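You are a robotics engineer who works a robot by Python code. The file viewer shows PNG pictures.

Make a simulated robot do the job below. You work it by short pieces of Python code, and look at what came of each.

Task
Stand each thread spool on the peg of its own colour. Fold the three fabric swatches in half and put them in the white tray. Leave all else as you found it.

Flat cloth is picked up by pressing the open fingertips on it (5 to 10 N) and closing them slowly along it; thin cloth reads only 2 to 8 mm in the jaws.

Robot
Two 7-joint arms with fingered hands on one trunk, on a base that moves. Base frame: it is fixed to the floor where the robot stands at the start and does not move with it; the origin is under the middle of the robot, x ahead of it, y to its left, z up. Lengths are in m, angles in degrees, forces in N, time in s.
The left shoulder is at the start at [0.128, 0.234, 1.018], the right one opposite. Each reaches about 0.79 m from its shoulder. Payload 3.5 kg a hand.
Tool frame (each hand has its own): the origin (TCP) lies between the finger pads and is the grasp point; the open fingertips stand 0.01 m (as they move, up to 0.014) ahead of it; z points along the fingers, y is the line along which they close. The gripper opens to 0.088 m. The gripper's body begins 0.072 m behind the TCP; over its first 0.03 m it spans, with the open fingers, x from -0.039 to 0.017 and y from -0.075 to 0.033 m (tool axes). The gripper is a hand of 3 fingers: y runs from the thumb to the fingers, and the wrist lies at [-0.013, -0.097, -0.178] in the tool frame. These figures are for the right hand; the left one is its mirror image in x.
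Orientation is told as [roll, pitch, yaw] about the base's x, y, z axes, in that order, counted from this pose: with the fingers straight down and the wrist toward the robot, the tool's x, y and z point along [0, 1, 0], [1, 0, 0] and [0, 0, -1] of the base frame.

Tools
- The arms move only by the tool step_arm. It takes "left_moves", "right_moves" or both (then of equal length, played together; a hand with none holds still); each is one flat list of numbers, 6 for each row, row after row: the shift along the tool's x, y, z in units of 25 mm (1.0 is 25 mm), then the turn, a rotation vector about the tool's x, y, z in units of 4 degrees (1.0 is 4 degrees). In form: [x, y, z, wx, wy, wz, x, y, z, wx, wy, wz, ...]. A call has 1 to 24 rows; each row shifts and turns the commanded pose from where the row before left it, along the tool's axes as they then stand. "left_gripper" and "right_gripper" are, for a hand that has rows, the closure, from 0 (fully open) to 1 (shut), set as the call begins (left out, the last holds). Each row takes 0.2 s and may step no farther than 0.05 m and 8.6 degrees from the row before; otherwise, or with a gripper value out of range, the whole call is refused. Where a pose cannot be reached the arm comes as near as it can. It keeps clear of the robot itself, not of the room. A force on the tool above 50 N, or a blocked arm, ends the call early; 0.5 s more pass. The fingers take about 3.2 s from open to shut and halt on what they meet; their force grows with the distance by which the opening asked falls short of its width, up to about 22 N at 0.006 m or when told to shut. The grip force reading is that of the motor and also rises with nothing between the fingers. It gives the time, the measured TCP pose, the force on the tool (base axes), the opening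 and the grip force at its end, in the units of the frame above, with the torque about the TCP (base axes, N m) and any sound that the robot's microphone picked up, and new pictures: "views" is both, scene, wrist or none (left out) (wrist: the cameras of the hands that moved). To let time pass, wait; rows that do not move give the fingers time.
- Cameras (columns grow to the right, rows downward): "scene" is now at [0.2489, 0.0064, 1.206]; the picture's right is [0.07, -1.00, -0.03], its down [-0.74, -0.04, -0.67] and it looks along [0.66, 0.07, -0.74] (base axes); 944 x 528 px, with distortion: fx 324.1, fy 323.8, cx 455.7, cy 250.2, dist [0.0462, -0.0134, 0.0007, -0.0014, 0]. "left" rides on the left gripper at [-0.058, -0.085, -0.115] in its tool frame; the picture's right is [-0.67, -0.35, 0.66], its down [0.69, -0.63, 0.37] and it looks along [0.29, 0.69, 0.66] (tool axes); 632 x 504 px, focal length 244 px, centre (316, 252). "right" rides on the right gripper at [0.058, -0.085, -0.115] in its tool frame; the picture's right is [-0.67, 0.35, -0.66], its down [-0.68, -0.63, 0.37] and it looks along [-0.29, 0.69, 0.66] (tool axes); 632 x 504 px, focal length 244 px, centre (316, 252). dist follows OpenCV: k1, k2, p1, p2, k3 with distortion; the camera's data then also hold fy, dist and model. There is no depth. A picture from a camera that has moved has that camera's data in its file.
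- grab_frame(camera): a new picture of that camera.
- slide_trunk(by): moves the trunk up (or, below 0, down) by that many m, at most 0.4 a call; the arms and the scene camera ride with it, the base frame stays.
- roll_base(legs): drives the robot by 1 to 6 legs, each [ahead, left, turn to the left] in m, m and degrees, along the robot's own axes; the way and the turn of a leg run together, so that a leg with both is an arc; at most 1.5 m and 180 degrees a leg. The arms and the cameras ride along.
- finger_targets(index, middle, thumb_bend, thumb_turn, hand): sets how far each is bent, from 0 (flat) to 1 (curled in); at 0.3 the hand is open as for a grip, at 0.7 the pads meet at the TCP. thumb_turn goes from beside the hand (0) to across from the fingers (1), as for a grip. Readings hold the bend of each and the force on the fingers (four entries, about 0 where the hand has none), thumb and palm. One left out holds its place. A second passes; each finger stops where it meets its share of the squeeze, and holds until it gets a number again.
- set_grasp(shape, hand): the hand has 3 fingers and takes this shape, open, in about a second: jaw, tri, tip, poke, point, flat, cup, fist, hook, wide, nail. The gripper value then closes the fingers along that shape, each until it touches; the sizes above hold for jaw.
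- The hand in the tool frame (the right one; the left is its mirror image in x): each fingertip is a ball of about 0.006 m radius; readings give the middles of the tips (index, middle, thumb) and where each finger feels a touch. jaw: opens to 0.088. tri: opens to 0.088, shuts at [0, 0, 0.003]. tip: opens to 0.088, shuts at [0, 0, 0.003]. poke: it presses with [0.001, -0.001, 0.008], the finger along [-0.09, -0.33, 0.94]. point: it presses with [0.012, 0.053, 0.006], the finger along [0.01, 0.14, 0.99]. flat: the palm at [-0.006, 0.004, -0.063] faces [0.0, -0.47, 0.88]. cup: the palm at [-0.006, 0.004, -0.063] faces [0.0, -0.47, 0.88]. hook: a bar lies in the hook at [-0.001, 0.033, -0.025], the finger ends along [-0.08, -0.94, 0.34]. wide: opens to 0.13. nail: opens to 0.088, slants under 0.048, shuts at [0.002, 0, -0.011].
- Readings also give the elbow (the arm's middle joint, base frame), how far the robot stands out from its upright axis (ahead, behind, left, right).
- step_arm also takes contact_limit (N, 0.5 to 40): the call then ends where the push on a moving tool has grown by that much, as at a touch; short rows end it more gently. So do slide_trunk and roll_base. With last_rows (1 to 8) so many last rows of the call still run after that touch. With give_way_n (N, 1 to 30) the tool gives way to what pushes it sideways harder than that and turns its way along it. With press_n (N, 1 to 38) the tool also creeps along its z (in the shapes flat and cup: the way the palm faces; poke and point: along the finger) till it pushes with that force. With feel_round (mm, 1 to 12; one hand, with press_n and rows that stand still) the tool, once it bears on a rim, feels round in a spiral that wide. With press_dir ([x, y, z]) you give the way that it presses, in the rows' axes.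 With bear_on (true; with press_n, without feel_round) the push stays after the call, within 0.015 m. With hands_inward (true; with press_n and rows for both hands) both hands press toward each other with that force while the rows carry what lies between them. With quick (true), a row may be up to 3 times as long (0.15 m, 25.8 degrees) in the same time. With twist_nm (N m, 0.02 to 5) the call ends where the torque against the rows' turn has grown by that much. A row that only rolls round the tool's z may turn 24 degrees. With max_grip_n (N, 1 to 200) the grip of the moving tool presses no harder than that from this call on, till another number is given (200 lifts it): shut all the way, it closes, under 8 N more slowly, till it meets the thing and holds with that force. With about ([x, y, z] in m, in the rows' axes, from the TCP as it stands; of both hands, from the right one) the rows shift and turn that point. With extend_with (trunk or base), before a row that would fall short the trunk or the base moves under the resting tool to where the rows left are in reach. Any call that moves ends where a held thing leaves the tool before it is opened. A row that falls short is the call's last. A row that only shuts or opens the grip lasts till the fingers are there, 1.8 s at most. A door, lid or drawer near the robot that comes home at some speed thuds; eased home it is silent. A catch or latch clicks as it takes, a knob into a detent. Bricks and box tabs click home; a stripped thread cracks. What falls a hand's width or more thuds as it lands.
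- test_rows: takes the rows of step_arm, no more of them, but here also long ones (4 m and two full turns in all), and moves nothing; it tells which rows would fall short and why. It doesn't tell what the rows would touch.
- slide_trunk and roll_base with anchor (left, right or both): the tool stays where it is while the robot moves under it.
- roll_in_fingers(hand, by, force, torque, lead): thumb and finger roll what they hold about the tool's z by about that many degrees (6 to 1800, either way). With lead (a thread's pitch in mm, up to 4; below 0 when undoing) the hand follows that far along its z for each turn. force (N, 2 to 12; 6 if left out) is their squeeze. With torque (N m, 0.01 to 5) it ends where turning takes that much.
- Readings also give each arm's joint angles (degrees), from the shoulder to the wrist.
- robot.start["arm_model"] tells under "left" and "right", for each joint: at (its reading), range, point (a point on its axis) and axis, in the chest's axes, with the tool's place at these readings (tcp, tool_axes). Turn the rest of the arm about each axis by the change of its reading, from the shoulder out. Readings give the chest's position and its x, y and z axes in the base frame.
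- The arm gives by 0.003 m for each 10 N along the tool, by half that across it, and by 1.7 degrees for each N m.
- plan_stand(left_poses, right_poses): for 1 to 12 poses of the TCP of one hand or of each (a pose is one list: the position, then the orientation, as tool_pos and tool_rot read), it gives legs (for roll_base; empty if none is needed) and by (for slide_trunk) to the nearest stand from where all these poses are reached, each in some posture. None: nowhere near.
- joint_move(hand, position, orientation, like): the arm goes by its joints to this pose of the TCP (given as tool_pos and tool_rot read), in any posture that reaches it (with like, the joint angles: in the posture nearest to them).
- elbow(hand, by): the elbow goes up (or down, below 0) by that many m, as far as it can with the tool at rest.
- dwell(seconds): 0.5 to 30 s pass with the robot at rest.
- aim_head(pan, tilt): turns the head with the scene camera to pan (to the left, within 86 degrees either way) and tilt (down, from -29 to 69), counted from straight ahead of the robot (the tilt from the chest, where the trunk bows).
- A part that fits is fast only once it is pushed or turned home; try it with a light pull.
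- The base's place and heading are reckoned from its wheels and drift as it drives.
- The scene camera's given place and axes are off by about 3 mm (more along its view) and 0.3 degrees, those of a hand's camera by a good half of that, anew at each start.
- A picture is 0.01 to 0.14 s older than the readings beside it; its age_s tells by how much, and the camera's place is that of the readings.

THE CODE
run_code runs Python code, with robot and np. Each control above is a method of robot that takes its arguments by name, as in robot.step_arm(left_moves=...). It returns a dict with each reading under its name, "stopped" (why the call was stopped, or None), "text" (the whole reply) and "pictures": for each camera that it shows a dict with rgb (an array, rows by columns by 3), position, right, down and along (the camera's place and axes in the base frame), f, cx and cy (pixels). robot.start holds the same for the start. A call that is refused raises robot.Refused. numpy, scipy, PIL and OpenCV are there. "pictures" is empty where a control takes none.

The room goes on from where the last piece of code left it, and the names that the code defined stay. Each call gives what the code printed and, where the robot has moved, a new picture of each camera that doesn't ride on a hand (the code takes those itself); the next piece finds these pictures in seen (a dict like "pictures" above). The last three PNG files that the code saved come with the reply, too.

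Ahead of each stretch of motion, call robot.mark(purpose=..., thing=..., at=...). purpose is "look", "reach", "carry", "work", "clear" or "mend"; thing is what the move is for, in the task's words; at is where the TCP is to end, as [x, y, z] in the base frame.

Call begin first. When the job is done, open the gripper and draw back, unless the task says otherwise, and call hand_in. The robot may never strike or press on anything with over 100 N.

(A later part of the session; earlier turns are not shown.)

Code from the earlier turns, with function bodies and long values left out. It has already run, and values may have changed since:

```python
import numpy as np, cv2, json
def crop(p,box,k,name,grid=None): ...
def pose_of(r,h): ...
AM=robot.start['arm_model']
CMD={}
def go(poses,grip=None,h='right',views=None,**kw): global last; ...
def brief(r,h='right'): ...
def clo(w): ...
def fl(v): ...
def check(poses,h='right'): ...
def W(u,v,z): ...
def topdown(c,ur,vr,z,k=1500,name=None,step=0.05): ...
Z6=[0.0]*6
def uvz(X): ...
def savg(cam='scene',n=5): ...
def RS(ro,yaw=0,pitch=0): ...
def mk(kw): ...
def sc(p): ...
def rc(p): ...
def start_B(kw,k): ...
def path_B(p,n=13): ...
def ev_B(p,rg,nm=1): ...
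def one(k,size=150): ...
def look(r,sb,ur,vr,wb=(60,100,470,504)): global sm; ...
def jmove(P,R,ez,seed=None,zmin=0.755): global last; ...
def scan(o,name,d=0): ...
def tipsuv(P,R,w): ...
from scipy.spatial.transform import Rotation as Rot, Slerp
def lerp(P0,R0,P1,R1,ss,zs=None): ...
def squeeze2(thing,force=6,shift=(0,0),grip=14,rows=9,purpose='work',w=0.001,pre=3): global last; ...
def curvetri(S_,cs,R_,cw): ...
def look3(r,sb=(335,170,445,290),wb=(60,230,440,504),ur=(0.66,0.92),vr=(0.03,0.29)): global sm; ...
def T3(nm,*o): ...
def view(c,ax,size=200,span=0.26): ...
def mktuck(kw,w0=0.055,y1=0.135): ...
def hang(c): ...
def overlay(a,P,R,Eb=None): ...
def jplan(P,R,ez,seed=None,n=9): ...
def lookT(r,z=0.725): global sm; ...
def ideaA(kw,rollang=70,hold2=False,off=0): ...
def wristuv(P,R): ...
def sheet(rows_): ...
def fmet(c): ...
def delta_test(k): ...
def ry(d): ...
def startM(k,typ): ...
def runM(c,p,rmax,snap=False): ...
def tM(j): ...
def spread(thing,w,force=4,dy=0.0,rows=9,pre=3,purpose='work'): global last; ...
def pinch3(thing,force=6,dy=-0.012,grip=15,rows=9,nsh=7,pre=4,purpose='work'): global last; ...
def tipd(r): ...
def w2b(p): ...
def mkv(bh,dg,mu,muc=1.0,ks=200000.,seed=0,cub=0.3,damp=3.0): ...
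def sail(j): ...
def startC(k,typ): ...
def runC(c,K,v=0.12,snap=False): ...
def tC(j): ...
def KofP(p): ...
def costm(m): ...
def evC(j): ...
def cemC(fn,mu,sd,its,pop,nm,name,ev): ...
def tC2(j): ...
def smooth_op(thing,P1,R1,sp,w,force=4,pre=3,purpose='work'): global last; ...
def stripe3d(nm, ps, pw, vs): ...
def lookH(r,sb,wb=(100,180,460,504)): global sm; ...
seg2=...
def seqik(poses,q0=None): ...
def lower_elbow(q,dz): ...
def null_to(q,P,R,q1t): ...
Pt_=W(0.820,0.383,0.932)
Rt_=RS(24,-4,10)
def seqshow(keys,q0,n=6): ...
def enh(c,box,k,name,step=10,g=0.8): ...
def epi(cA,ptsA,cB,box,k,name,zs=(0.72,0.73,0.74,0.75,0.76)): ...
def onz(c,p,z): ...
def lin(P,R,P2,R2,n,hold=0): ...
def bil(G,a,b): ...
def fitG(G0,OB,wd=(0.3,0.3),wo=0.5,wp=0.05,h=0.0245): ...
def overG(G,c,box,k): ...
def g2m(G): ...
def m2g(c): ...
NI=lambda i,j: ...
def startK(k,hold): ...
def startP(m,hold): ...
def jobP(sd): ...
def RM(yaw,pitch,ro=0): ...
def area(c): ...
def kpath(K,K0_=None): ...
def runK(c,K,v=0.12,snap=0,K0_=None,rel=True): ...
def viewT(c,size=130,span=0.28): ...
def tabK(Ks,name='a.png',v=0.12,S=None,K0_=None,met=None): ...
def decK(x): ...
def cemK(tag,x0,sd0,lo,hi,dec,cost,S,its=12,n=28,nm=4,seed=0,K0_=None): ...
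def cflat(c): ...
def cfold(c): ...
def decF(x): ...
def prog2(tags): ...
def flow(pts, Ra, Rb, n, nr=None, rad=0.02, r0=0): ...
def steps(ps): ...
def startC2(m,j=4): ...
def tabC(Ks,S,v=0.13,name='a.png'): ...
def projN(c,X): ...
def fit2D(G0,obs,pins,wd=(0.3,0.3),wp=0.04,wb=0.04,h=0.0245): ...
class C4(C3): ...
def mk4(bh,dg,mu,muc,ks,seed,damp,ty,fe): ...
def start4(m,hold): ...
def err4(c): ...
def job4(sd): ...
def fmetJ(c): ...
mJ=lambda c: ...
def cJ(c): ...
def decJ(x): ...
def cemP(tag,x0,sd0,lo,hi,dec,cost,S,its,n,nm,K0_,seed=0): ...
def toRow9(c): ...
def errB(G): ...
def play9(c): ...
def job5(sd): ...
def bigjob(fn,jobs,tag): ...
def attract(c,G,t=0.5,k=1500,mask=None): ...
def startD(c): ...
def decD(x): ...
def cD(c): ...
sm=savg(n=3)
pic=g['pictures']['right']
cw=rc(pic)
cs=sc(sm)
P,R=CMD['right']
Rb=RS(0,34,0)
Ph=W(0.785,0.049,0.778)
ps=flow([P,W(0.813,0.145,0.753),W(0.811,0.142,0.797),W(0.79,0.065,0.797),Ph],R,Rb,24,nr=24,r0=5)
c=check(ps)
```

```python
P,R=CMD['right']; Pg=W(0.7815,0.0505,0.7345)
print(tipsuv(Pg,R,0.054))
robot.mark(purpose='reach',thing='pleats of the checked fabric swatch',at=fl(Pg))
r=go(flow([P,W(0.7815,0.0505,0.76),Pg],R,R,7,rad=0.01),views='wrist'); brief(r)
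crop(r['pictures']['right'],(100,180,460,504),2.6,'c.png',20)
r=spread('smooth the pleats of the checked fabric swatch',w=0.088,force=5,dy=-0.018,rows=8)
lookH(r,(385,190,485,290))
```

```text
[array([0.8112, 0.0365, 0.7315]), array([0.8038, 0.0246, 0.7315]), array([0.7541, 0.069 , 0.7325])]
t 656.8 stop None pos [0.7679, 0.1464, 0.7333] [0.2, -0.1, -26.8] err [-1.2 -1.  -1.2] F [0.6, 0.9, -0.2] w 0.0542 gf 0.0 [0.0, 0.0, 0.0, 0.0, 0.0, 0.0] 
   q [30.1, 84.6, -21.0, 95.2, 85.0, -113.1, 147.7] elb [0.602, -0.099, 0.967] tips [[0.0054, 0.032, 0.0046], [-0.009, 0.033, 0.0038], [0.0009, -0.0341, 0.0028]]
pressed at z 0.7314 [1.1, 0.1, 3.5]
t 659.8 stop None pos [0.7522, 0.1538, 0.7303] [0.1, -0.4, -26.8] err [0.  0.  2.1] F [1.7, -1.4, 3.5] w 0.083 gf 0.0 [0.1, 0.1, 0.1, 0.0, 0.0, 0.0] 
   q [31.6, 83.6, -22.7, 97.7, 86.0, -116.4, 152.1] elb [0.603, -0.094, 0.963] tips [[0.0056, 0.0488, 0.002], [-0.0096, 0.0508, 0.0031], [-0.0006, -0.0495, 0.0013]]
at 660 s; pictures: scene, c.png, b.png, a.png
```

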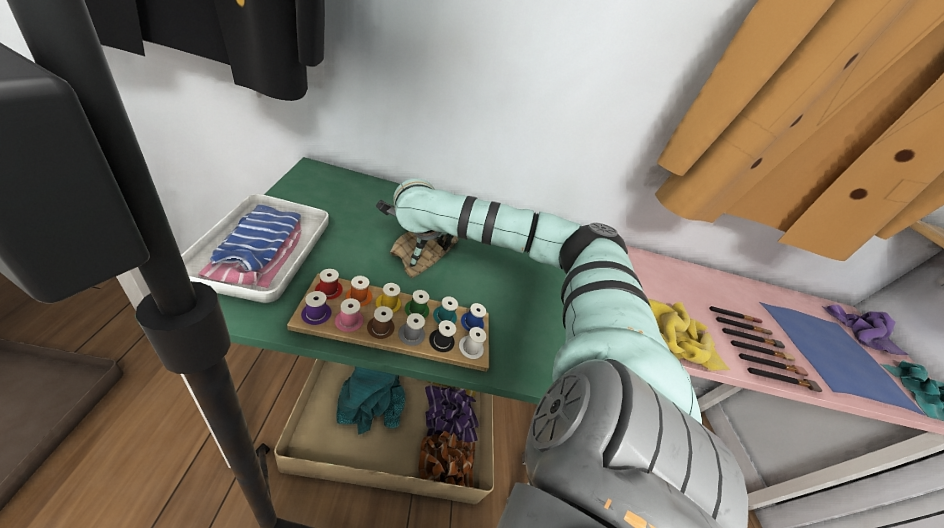

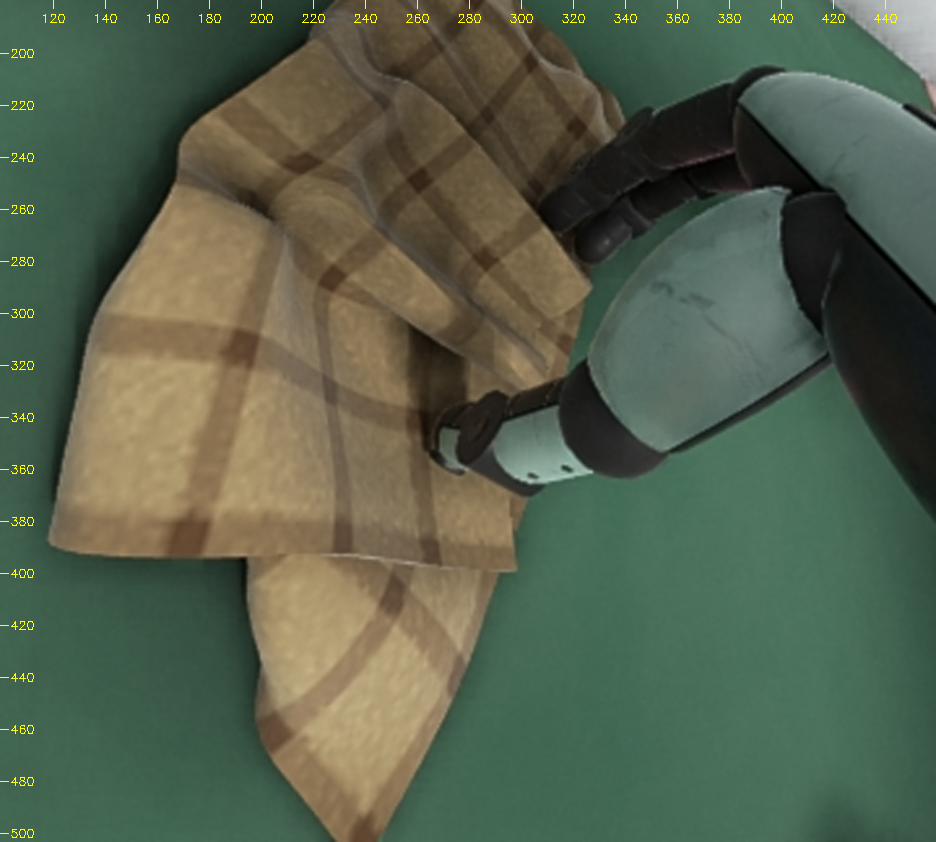

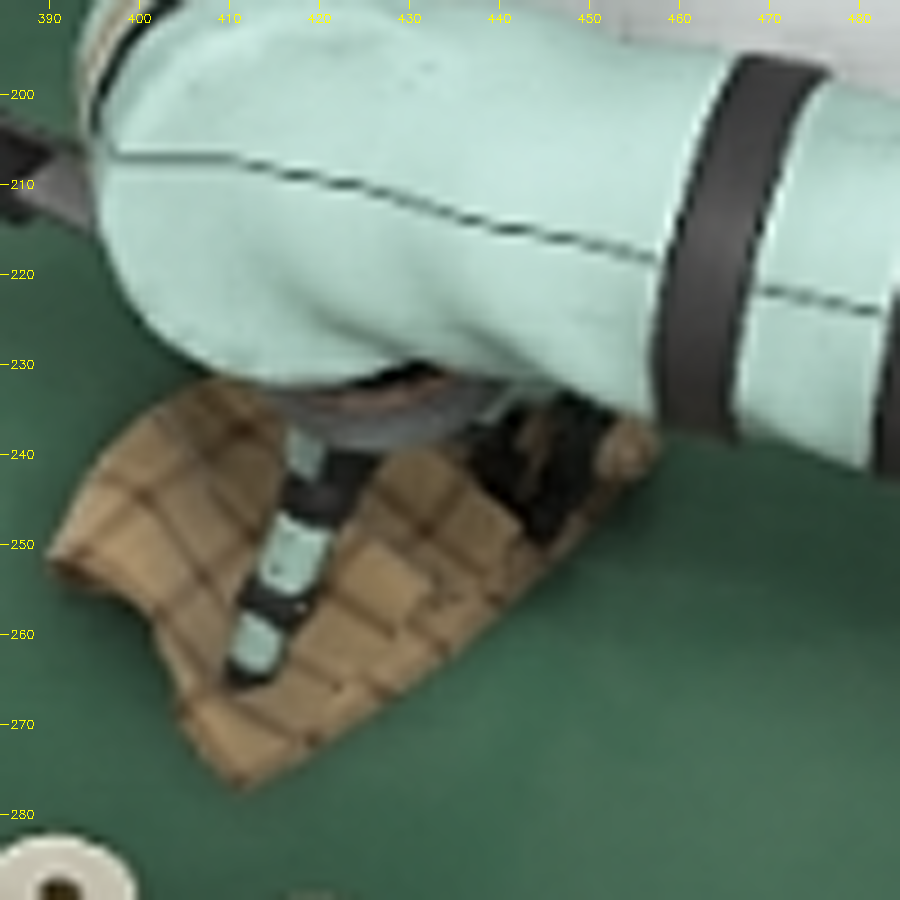

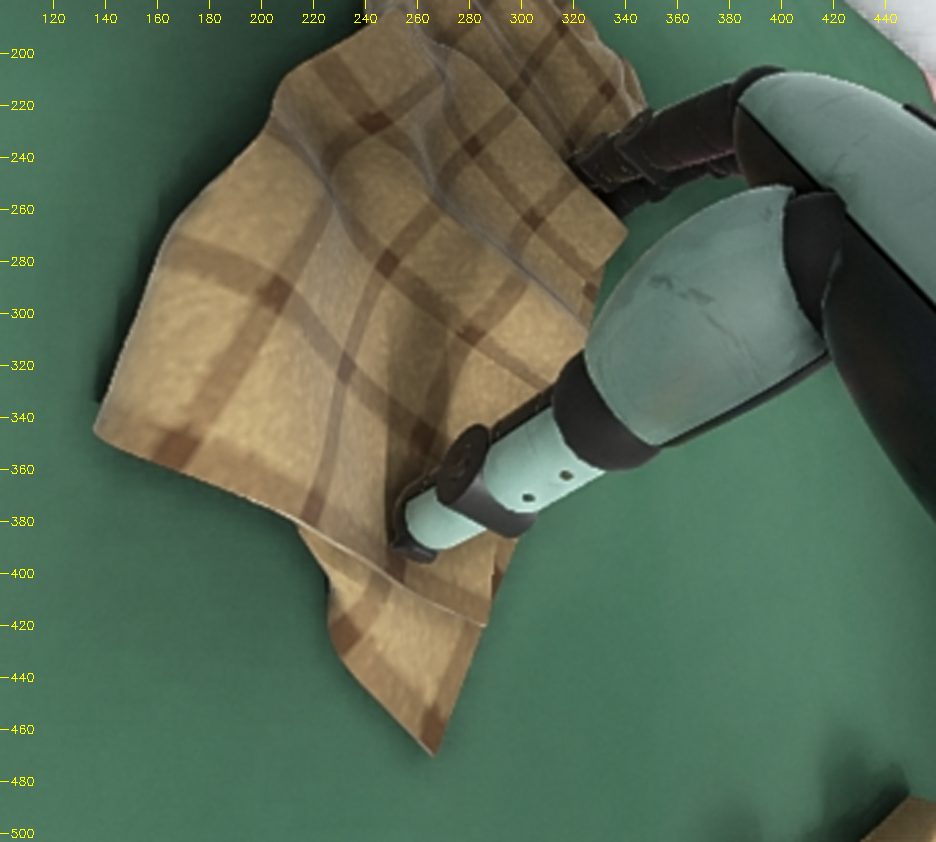

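```python
pw=r['pictures']['right']
topdown(rc(pw),(0.66,0.92),(-0.04,0.18),0.724,3500,'c.png',step=0.025)
print(tipsuv(*CMD['right'],0.088))
```

```text
[array([0.8093, 0.0354, 0.7252]), array([0.8019, 0.0235, 0.7252]), array([0.724 , 0.0869, 0.7262])]
at 660 s; pictures: c.png
```

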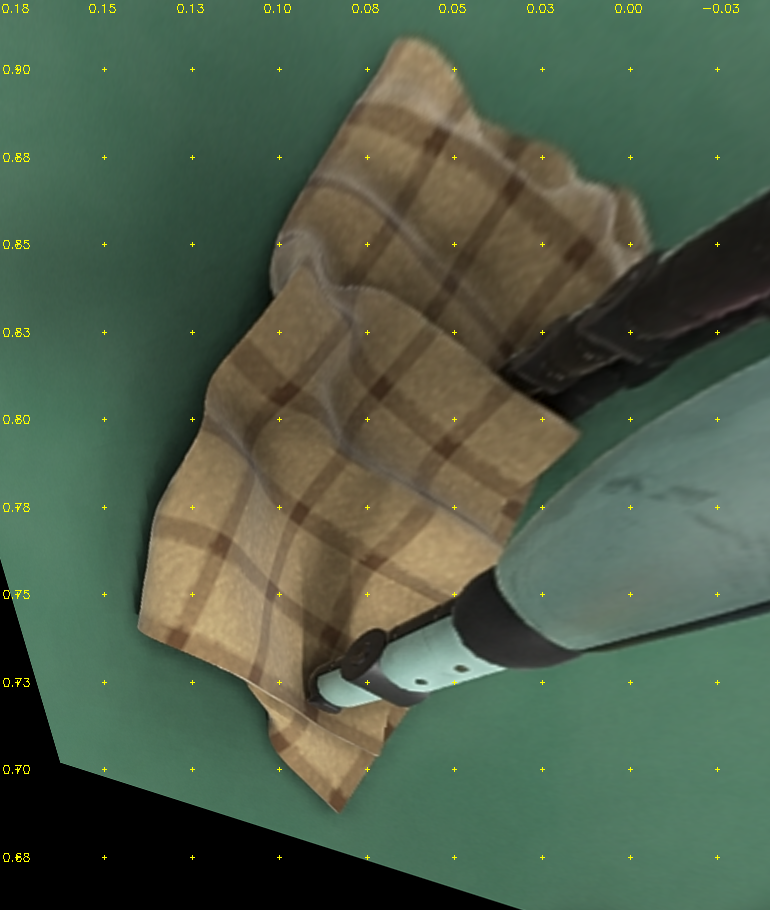

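```python
P,R=CMD['right']; Pg=P+R[:,1]*0.020; Pg[2]=0.7335
print(tipsuv(Pg,R,0.05))
robot.mark(purpose='reach',thing='last pleat of the checked fabric swatch',at=fl(Pg))
P1=P.copy(); P1[2]=0.742
r=go([(P+(P1-P)*0.5,R),(P1,R)])
r=go(flow([P1,P1+R[:,1]*0.005+[0,0,0.002],Pg+[0,0,0.0105],Pg],R,R,8,rad=0.005),grip=clo(0.05),views='wrist'); brief(r)
crop(r['pictures']['right'],(100,180,460,504),2.6,'b.png',20)
r=spread('smooth the last pleat of the checked fabric swatch',w=0.08,force=5,dy=-0.015,rows=7)
crop(r['pictures']['right'],(100,180,460,504),2.6,'a.png',20)
topdown(rc(r['pictures']['right']),(0.66,0.92),(-0.04,0.18),0.724,3500,'c.png',step=0.025)
```

```text
[array([0.8102, 0.0348, 0.7305]), array([0.8027, 0.0229, 0.7305]), array([0.7564, 0.0651, 0.7315])]
t 663.0 stop None pos [0.7694, 0.1451, 0.7349] [0.0, 0.1, -26.7] err [-0.6  0.3  1.4] F [0.7, -0.1, -0.2] w 0.0502 gf 0.0 [0.0, 0.0, 0.0, 0.0, 0.0, 0.1] 
   q [30.1, 85.0, -21.1, 95.0, 85.3, -112.6, 147.1] elb [0.603, -0.099, 0.969] tips [[0.0047, 0.0307, 0.0041], [-0.0087, 0.0314, 0.0032], [-0.0004, -0.0323, 0.0029]]
pressed at z 0.732 [-0.1, 0.6, 2.9]
t 665.8 stop None pos [0.7543, 0.1527, 0.732] [0.1, 0.0, -26.6] err [0.  0.  2.1] F [-0.9, -0.7, 9.3] w 0.077 gf 5.0 [0.0, 0.0, 0.0, 0.0, 0.0, 0.1] 
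   q [31.4, 83.9, -22.4, 96.9, 85.9, -115.2, 150.6] elb [0.603, -0.095, 0.964] tips [[0.0053, 0.0364, 0.0055], [-0.0087, 0.0439, 0.0042], [0.0006, -0.0317, 0.0054]]
at 666 s; pictures: scene, b.png, a.png, c.png
```

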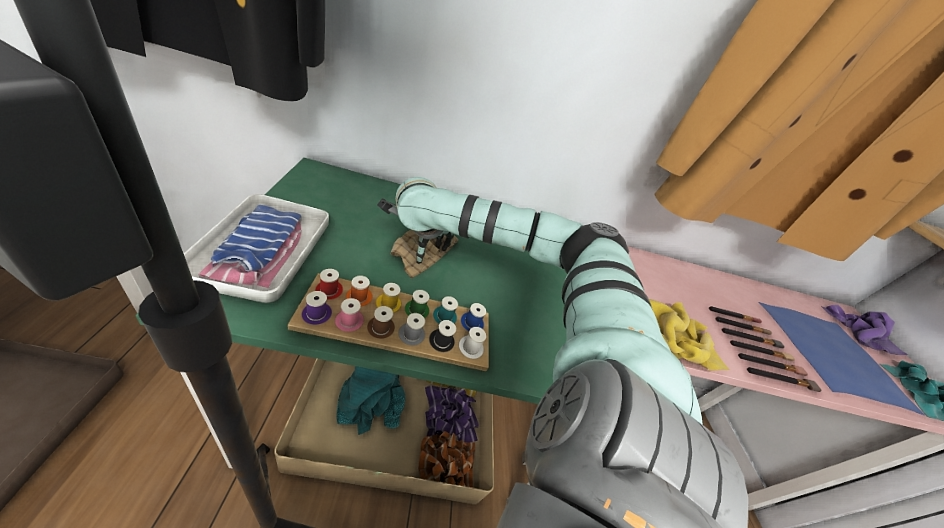

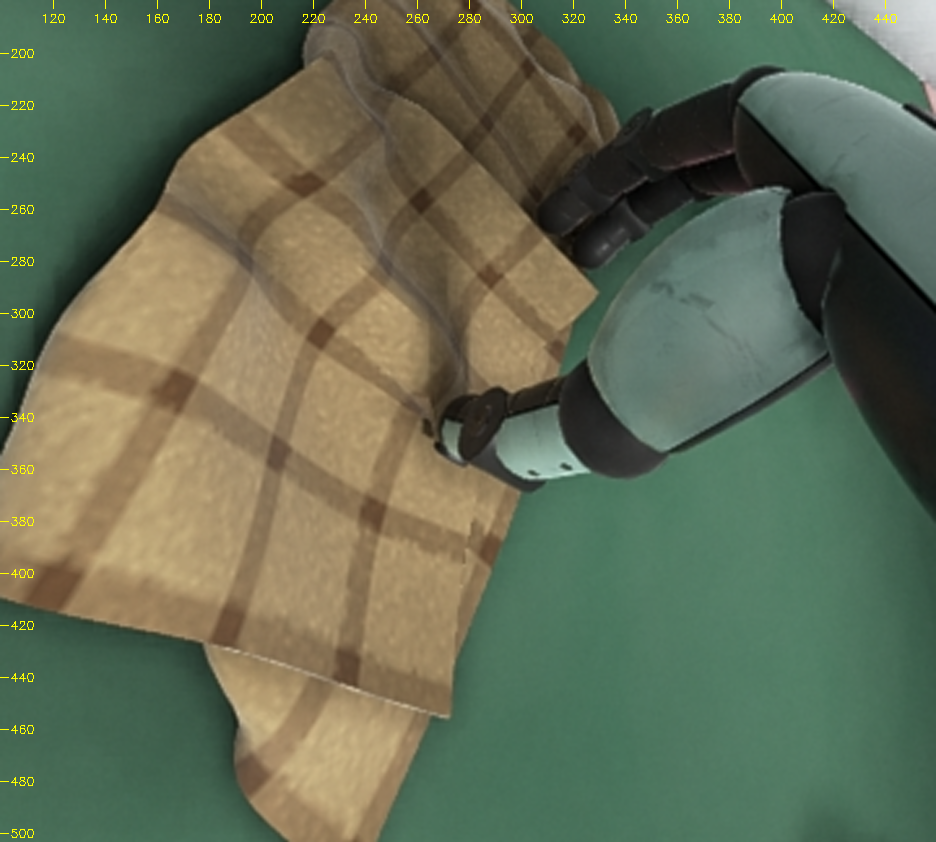

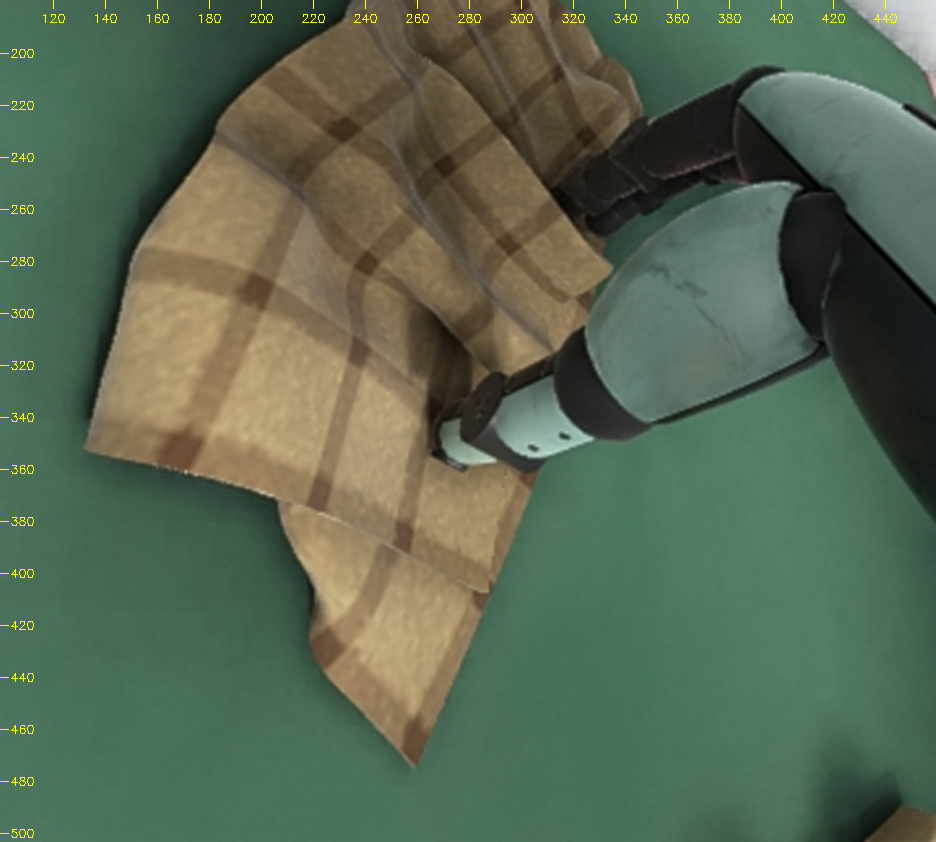

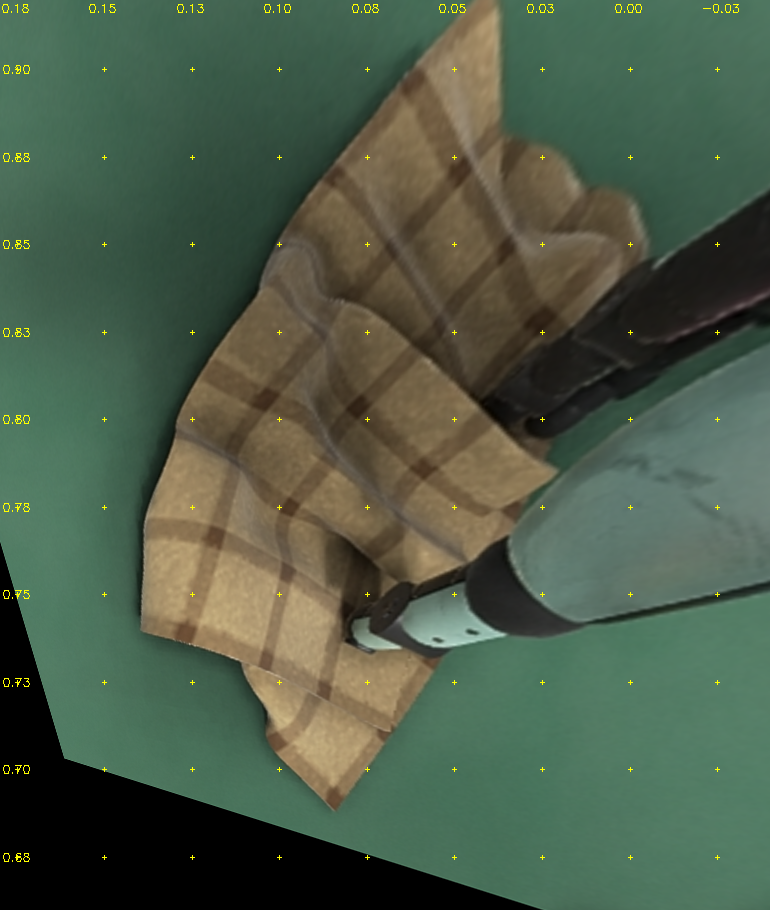

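```python
P,R=CMD['right']
robot.mark(purpose='work',thing='smooth the last pleat of the checked fabric swatch',at=fl(P))
r=robot.step_arm(right_moves=Z6*6,press_n=3,right_gripper=0.0,views='both'); last=r
CMD['right']=(pose_of(r,'right')[0]-[0,0,0.001],R); brief(r)
lookH(r,(385,190,485,290))
topdown(rc(r['pictures']['right']),(0.66,0.92),(-0.04,0.18),0.724,3500,'c.png',step=0.025)
```

```text
t 668.3 stop None pos [0.7556, 0.152, 0.7303] [-0.1, -0.4, -26.7] err [0. 0. 1.] F [-0.3, 0.5, 3.3] w 0.0857 gf 0.1 [0.0, 0.0, 0.0, 0.0, 0.0, 0.0] 
   q [31.5, 83.8, -22.7, 97.0, 85.7, -115.6, 150.9] elb [0.603, -0.095, 0.963] tips [[0.005, 0.0494, 0.0016], [-0.0101, 0.0513, 0.0039], [0.0, -0.0492, 0.0012]]
at 668 s; pictures: scene, b.png, a.png, c.png
```

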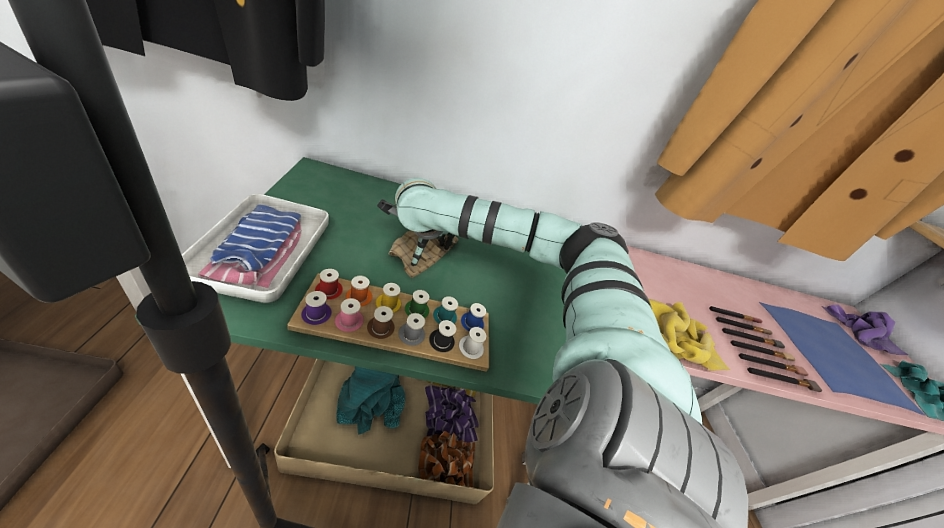

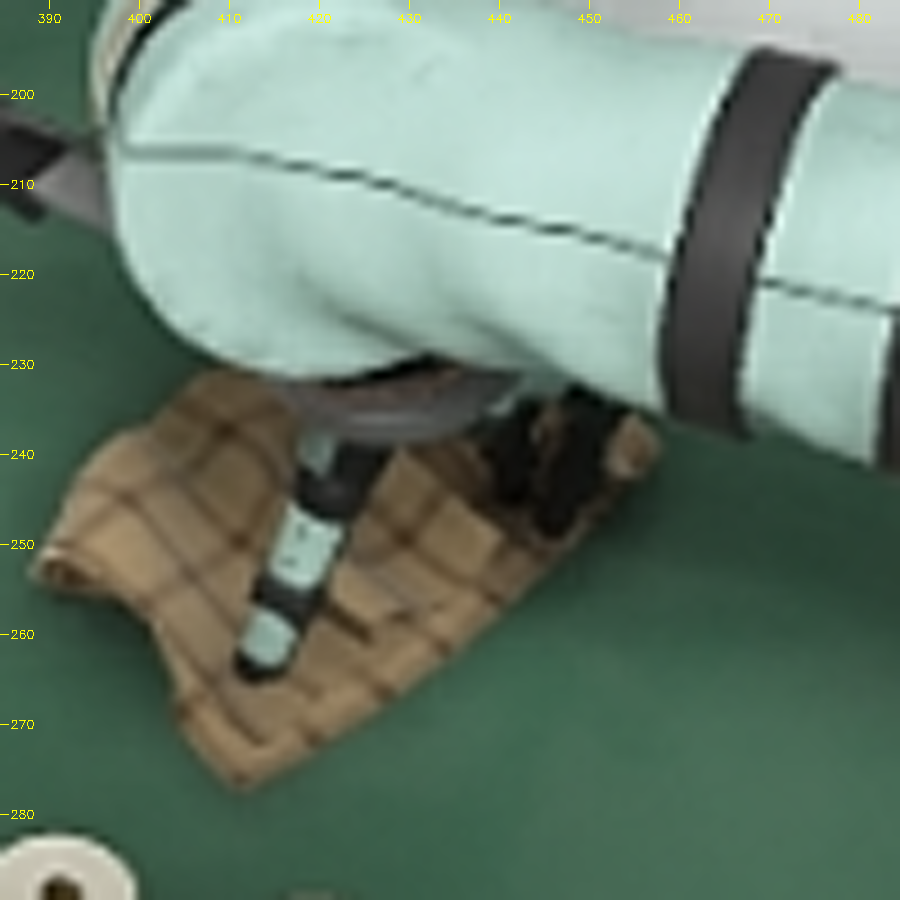

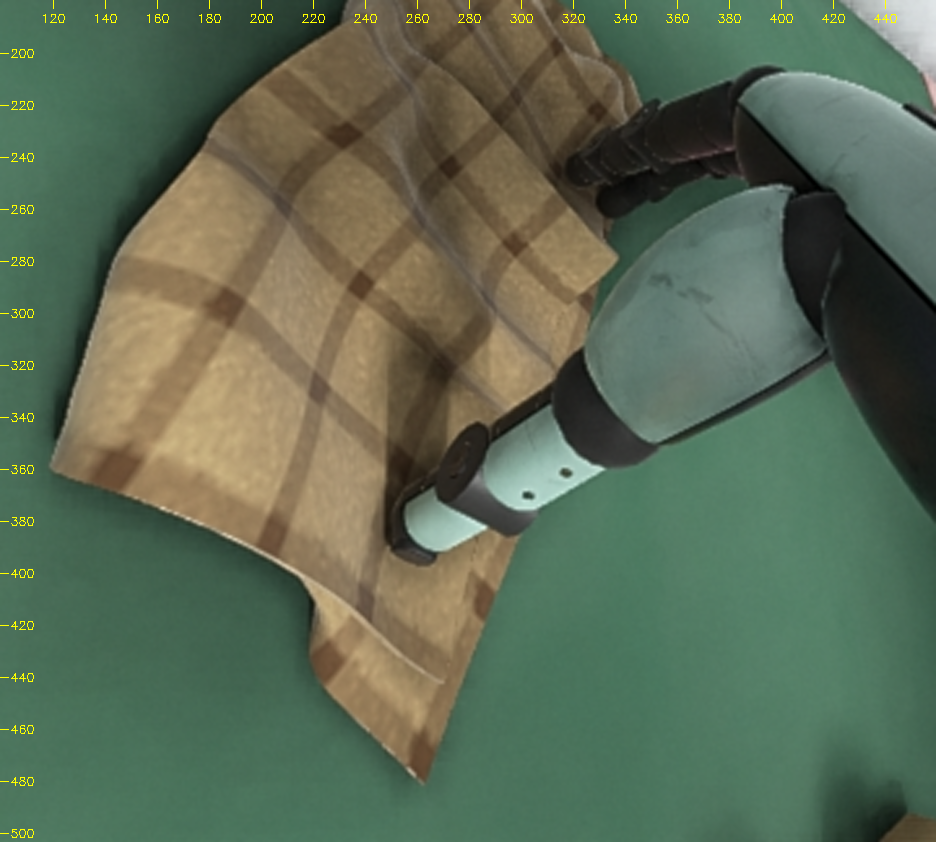

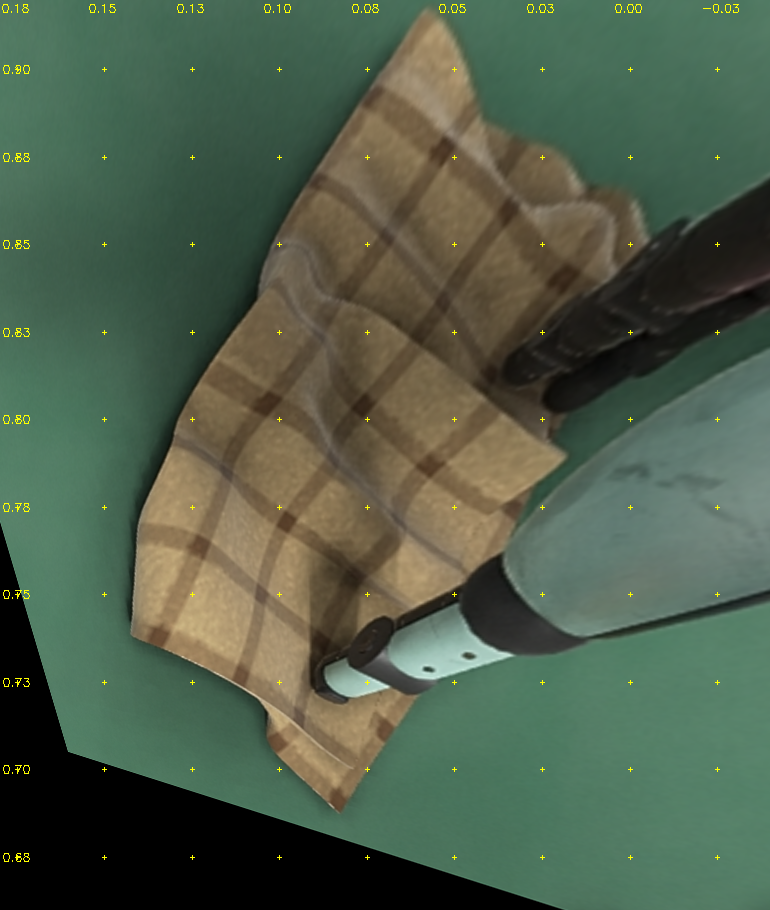

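```python
print(uvz(Pt_),len(seg2))
def yrp(R):
    from scipy.optimize import least_squares
    f=lambda x: Rot.from_matrix(RS(*x).T@R).as_rotvec()
    return least_squares(f,[0,0,0]).x.round(1)
for p_,R_ in seg2: print(uvz(p_).round(3),yrp(R_))
q0=np.array(last['right_joint angles'])
for ro in (0,8):
    keys=[CMD['right'],(W(0.748,0.087,0.755),RS(ro,30,-2)),(W(0.748,0.087,0.73),RS(ro,30,-2)),(W(0.785,0.065,0.845),RS(18,5,4)),(W(0.81,0.10,0.935),RS(22,-3,8)),(Pt_,Rt_),seg2[len(seg2)//2],seg2[-1]]
    Q=seqshow(keys,q0)
```

```text
[0.82  0.383 0.932] 19
[0.82  0.383 0.93 ] [23.9 -4.   9.9]
[0.818 0.383 0.924] [23.7 -4.   9.6]
[0.815 0.384 0.914] [23.4 -4.   9.1]
[0.808 0.384 0.902] [23.  -4.   8.5]
[0.797 0.384 0.888] [22.5 -4.1  7.7]
[0.782 0.384 0.878] [21.9 -4.1  6.9]
[0.767 0.384 0.868] [21.4 -4.   6.1]
[0.752 0.385 0.859] [20.8 -4.   5.2]
[0.737 0.385 0.849] [20.3 -4.   4.4]
[0.722 0.385 0.839] [19.2 -4.   3.7]
[0.708 0.385 0.829] [17.7 -4.1  3.2]
[0.693 0.385 0.818] [16.2 -4.1  2.6]
[0.679 0.385 0.807] [14.7 -4.1  2.1]
[0.666 0.385 0.796] [13.2 -4.1  1.5]
[0.653 0.385 0.784] [11.8 -4.1  1. ]
[0.643 0.385 0.774] [10.6 -4.   0.6]
[0.636 0.385 0.766] [ 9.7 -4.   0.3]
[0.632 0.385 0.762] [ 9.2 -4.   0.1]
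[0.63  0.385 0.76 ] [ 9. -4. -0.]
mg 1.0 er 0.1599
[0.748 0.087 0.755] [  36.   84.  -23.  100.   92. -121.  152.] [ 0.59  -0.158  0.969]
[0.748 0.087 0.73 ] [  35.   81.  -24.   99.   87. -118.  151.] [ 0.588 -0.156  0.953]
[0.785 0.065 0.845] [-14.  88.  31. 108.  74. -78. 112.] [ 0.549 -0.256  1.008]
[0.81  0.1   0.935] [ -8.  94.  37.  99.  82. -74.  97.] [ 0.559 -0.235  1.033]
[0.82  0.383 0.932] [-59. 146.  57.  45. 103. -46.  97.] [ 0.556 -0.011  1.107]
[0.722 0.385 0.839] [-65. 146.  71.  66.  86. -61. 123.] [ 0.56  -0.009  1.093]
[0.63  0.385 0.76 ] [-65. 146.  68.  77.  88. -73. 138.] [ 0.56  -0.009  1.092]
mg 1.0 er 0.1599
[0.748 0.087 0.755] [  28.   87.  -18.  105.   85. -110.  153.] [ 0.584 -0.179  0.979]
[0.748 0.087 0.73 ] [  28.   84.  -20.  104.   80. -108.  153.] [ 0.583 -0.177  0.962]
[0.785 0.065 0.845] [-15.  89.  32. 108.  74. -77. 113.] [ 0.549 -0.256  1.013]
[0.81  0.1   0.935] [-10.  94.  38.  99.  83. -73.  97.] [ 0.558 -0.236  1.037]
[0.82  0.383 0.932] [-59. 146.  57.  45. 103. -46.  97.] [ 0.556 -0.011  1.106]
[0.722 0.385 0.839] [-65. 146.  71.  66.  86. -61. 123.] [ 0.56  -0.009  1.093]
[0.63  0.385 0.76 ] [-65. 146.  68.  77.  88. -73. 138.] [ 0.56  -0.009  1.092]
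at 668 s; pictures: none, as the robot has not moved
```

```python
for ro1,ro2,u1,u2 in ((0,5,0.79,0.83),(5,12,0.79,0.83),(8,16,0.795,0.83),(0,0,0.80,0.84)):
    keys=[CMD['right'],(W(0.748,0.087,0.755),RS(0,30,-2)),(W(0.748,0.087,0.73),RS(0,30,-2)),(W(u1,0.07,0.845),RS(ro1,8,2)),(W(u2,0.12,0.935),RS(ro2,-4,5)),(Pt_,Rt_),seg2[len(seg2)//2],seg2[-1]]
    print(ro1,ro2,u1,u2); Q=seqshow(keys,q0,n=10)
print(AM['right']['range'])
```

```text
0 5 0.79 0.83
mg 20.1 er 0.0
[0.748 0.087 0.755] [  36.   84.  -23.  100.   92. -121.  152.] [ 0.59  -0.158  0.969]
[0.748 0.087 0.73 ] [  35.   81.  -24.   99.   87. -118.  151.] [ 0.588 -0.156  0.953]
[0.79  0.07  0.845] [ 20.  99.  -5. 100.  88. -97. 116.] [ 0.576 -0.196  1.045]
[0.83  0.12  0.935] [ 42.  93.  -7.  88.  87. -99.  93.] [ 0.59  -0.163  1.027]
[0.82  0.383 0.932] [ 82.  55. -27.  57.  54. -84.  93.] [0.576 0.048 0.98 ]
[0.722 0.385 0.839] [  71.   52.  -27.   77.   58. -100.  114.] [0.569 0.033 0.921]
[0.63  0.385 0.76 ] [  67.   42.  -33.   83.   61. -118.  128.] [0.54  0.054 0.879]
5 12 0.79 0.83
mg 20.1 er 0.0
[0.748 0.087 0.755] [  36.   84.  -23.  100.   92. -121.  152.] [ 0.59  -0.158  0.969]
[0.748 0.087 0.73 ] [  35.   81.  -24.   99.   87. -118.  151.] [ 0.588 -0.156  0.953]
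[0.79  0.07  0.845] [  4. 102.   8. 101.  86. -87. 116.] [ 0.568 -0.207  1.06 ]
[0.83  0.12  0.935] [ 31. 100.  -3.  89.  90. -82.  93.] [ 0.579 -0.185  1.055]
[0.82  0.383 0.932] [ 83.  57. -29.  57.  55. -83.  94.] [0.578 0.045 0.984]
[0.722 0.385 0.839] [ 72.  53. -31.  77.  59. -99. 115.] [0.572 0.03  0.929]
[0.63  0.385 0.76 ] [  68.   44.  -36.   83.   63. -117.  130.] [0.546 0.053 0.889]
8 16 0.795 0.83
mg 20.1 er 0.0
[0.748 0.087 0.755] [  36.   84.  -23.  100.   92. -121.  152.] [ 0.59  -0.158  0.969]
[0.748 0.087 0.73 ] [  35.   81.  -24.   99.   87. -118.  151.] [ 0.588 -0.156  0.953]
[0.795 0.07  0.845] [ -1. 100.  14. 101.  84. -84. 115.] [ 0.567 -0.214  1.052]
[0.83  0.12  0.935] [ 17. 107.   2.  89.  92. -69.  92.] [ 0.567 -0.194  1.087]
[0.82  0.383 0.932] [ 83.  57. -31.  57.  56. -82.  95.] [0.579 0.044 0.986]
[0.722 0.385 0.839] [ 72.  54. -32.  77.  60. -98. 116.] [0.574 0.029 0.933]
[0.63  0.385 0.76 ] [  69.   45.  -38.   83.   64. -116.  130.] [0.549 0.052 0.893]
0 0 0.8 0.84
mg 20.1 er 0.0
[0.748 0.087 0.755] [  36.   84.  -23.  100.   92. -121.  152.] [ 0.59  -0.158  0.969]
[0.748 0.087 0.73 ] [  35.   81.  -24.   99.   87. -118.  151.] [ 0.588 -0.156  0.953]
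[0.8   0.07  0.845] [ 23.  97.  -6.  98.  87. -97. 114.] [ 0.578 -0.193  1.037]
[0.84  0.12  0.935] [  50.   89.  -11.   84.   85. -106.   91.] [ 0.596 -0.142  1.017]
[0.82  0.383 0.932] [ 82.  55. -26.  57.  53. -84.  93.] [0.576 0.048 0.979]
[0.722 0.385 0.839] [  70.   51.  -27.   77.   57. -101.  114.] [0.568 0.034 0.919]
[0.63  0.385 0.76 ] [  67.   42.  -32.   83.   61. -119.  128.] [0.539 0.055 0.877]
[[-66.0, 170.0], [-23.0, 147.0], [-147.0, 147.0], [2.0, 144.0], [-164.0, 164.0], [-164.0, 164.0], [-172.0, 172.0]]
at 668 s; pictures: none, as the robot has not moved
```

```python
P,R=CMD['right']; Rb=RS(0,30,-1); Ph=W(0.748,0.087,0.757)
robot.mark(purpose='reach',thing='near end of the folded checked fabric swatch',at=fl(Ph))
P1=P.copy(); P1[2]=0.752
r=go([(P+(P1-P)*a,R) for a in (0.25,0.65,1)])
ps=flow([P1,P1+[0,0,0.008],W(0.752,0.08,0.761),Ph],R,Rb,8,rad=0.008); c=check(ps); print(c[0],c[4])
r=go(ps,grip=clo(0.046),views='both'); brief(r)
pw=r['pictures']['right']
sm=savg(n=3); enh(sm,(380,215,460,285),12,'b.png',5); crop(pw,(140,160,460,504),2.7,'a.png',20)
topdown(rc(pw),(0.66,0.92),(-0.04,0.18),0.724,3500,'c.png',step=0.025)
```

```text
18.841685074482456 every row is in reach
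t 671.1 stop None pos [0.7315, 0.1794, 0.7561] [-0.2, 0.8, -23.1] err [ 0.2 -0.1 -0.9] F [-0.2, 0.0, -0.3] w 0.0456 gf 0.0 [0.1, 0.0, 0.1, 0.0, 0.1, 0.0] 
   q [37.0, 84.1, -24.1, 100.9, 91.4, -121.8, 153.5] elb [0.605, -0.082, 0.97] tips [[0.0055, 0.0284, 0.0027], [-0.0103, 0.0293, 0.0028], [-0.0004, -0.0285, 0.002]]
at 671 s; pictures: scene, b.png, a.png, c.png
```

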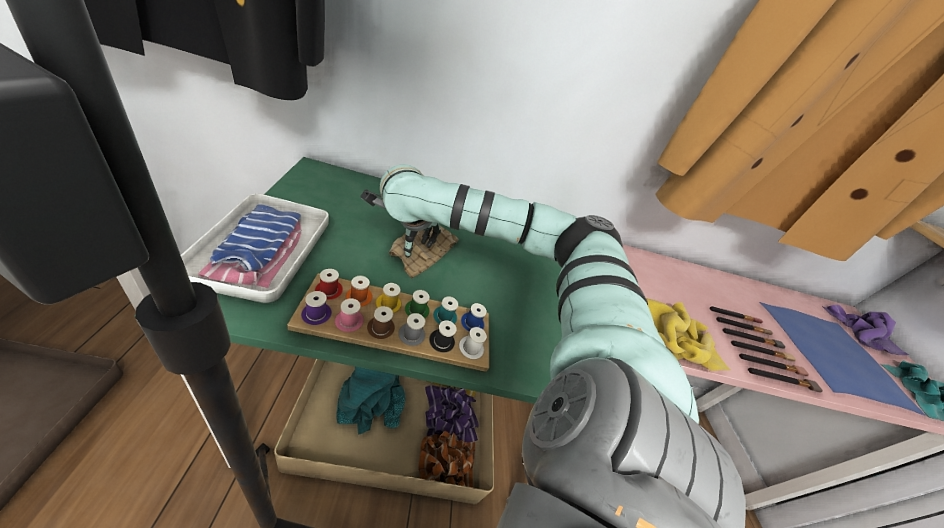

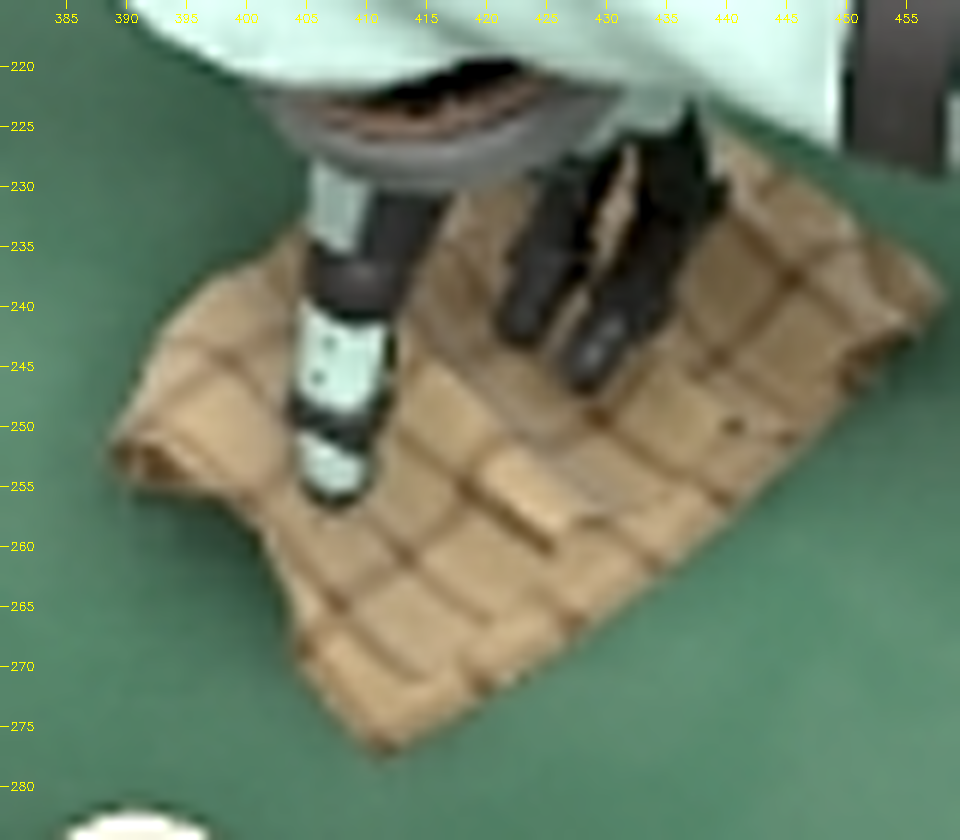

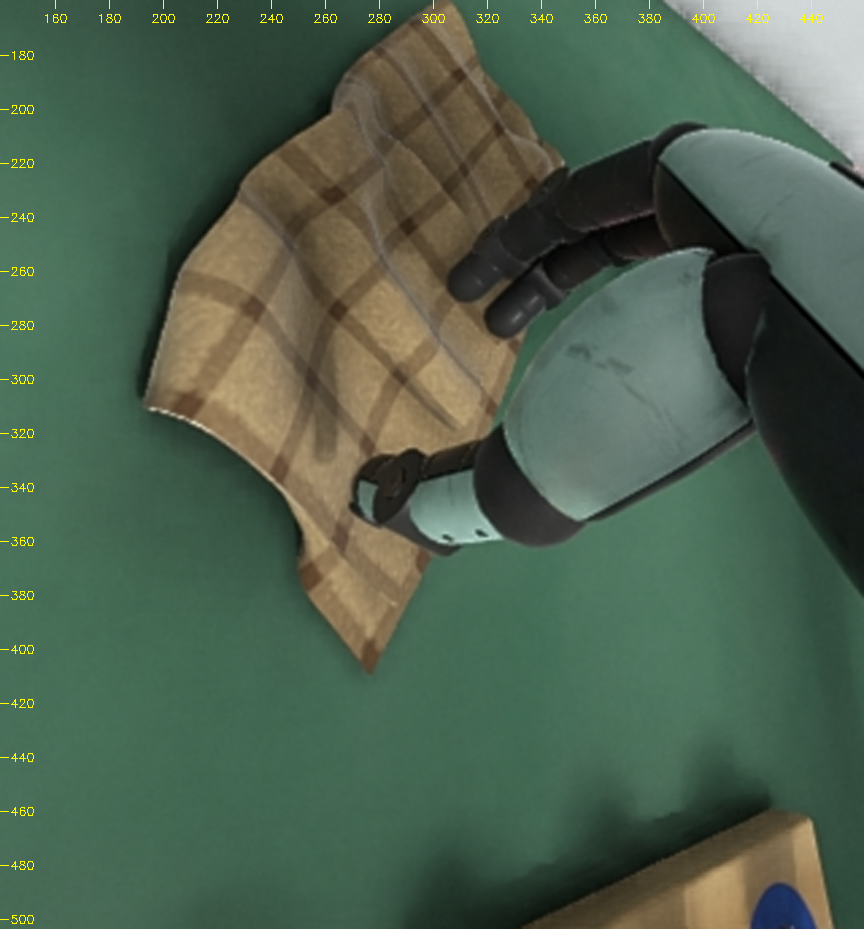

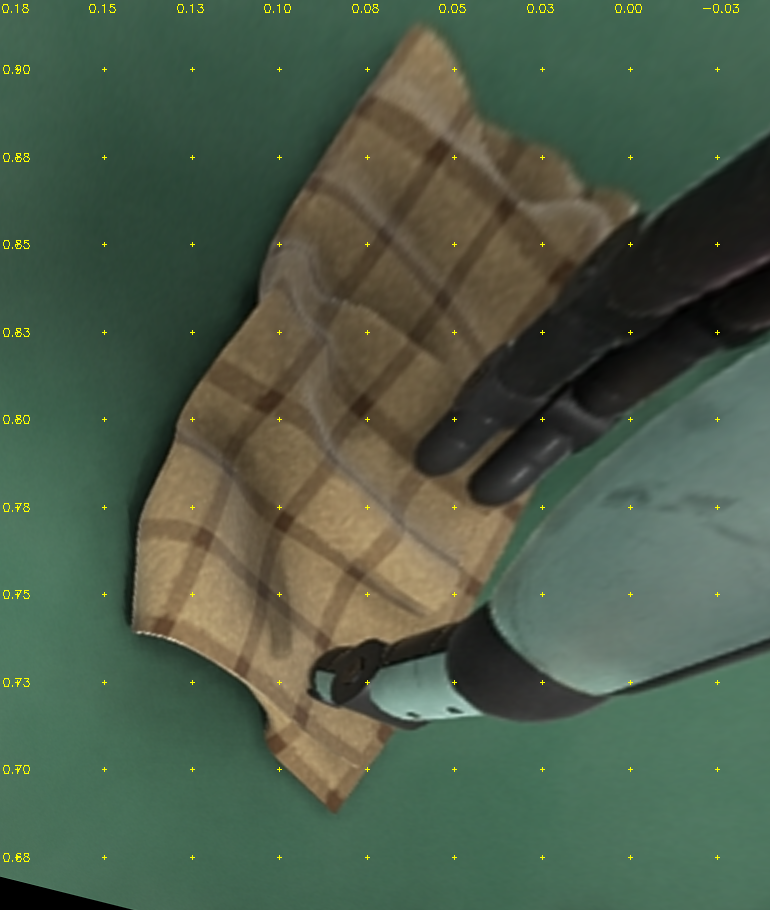

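```python
P,R=CMD['right']; Pg=W(0.7485,0.0885,0.7335)
print(tipsuv(Pg,R,0.046))
robot.mark(purpose='reach',thing='near end of the folded checked fabric swatch',at=fl(Pg))
r=go([(P+(Pg-P)*a,R) for a in (0.2,0.5,0.8,0.95,1)],views='wrist'); brief(r)
crop(r['pictures']['right'],(140,160,460,504),2.7,'c.png',20)
r=pinch3('both layers of the checked fabric swatch',force=6,dy=-0.012,grip=20)
sm=savg(n=3); enh(sm,(380,215,460,285),12,'b.png',5); crop(r['pictures']['right'],(140,160,460,504),2.7,'a.png',20)
```

```text
[array([0.7756, 0.0786, 0.73  ]), array([0.7691, 0.0662, 0.73  ]), array([0.7234, 0.103 , 0.732 ])]
t 672.5 stop None pos [0.7317, 0.1811, 0.7328] [-0.2, 0.8, -23.1] err [ 0.1  0.1 -0.7] F [-1.0, 0.2, 1.1] w 0.0456 gf 0.0 [0.1, 0.1, 0.1, 0.1, 0.0, 0.0] 
   q [36.4, 81.3, -25.3, 99.3, 87.3, -119.6, 152.6] elb [0.604, -0.079, 0.955] tips [[0.0055, 0.0284, 0.0027], [-0.0103, 0.0293, 0.0028], [-0.0004, -0.0285, 0.002]]
pressed at z 0.7315 [-0.1, -1.1, 4.6]
t 676.0 stop None pos [0.7202, 0.1859, 0.7315] [-0.1, 0.8, -23.1] err [0.  0.  2.6] F [0.6, -0.7, 7.8] w 0.0038 gf 17.5 [0.0, 0.0, 0.1, 0.0, 0.0, 0.0] 
   q [37.3, 80.7, -26.4, 100.7, 88.2, -121.5, 155.4] elb [0.604, -0.076, 0.952] tips [[0.0062, 0.0002, 0.0025], [-0.0094, -0.0006, 0.0042], [-0.0009, -0.0166, 0.0029]]
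tip dists [18.2 18.2]
at 676 s; pictures: scene, c.png, b.png, a.png
```

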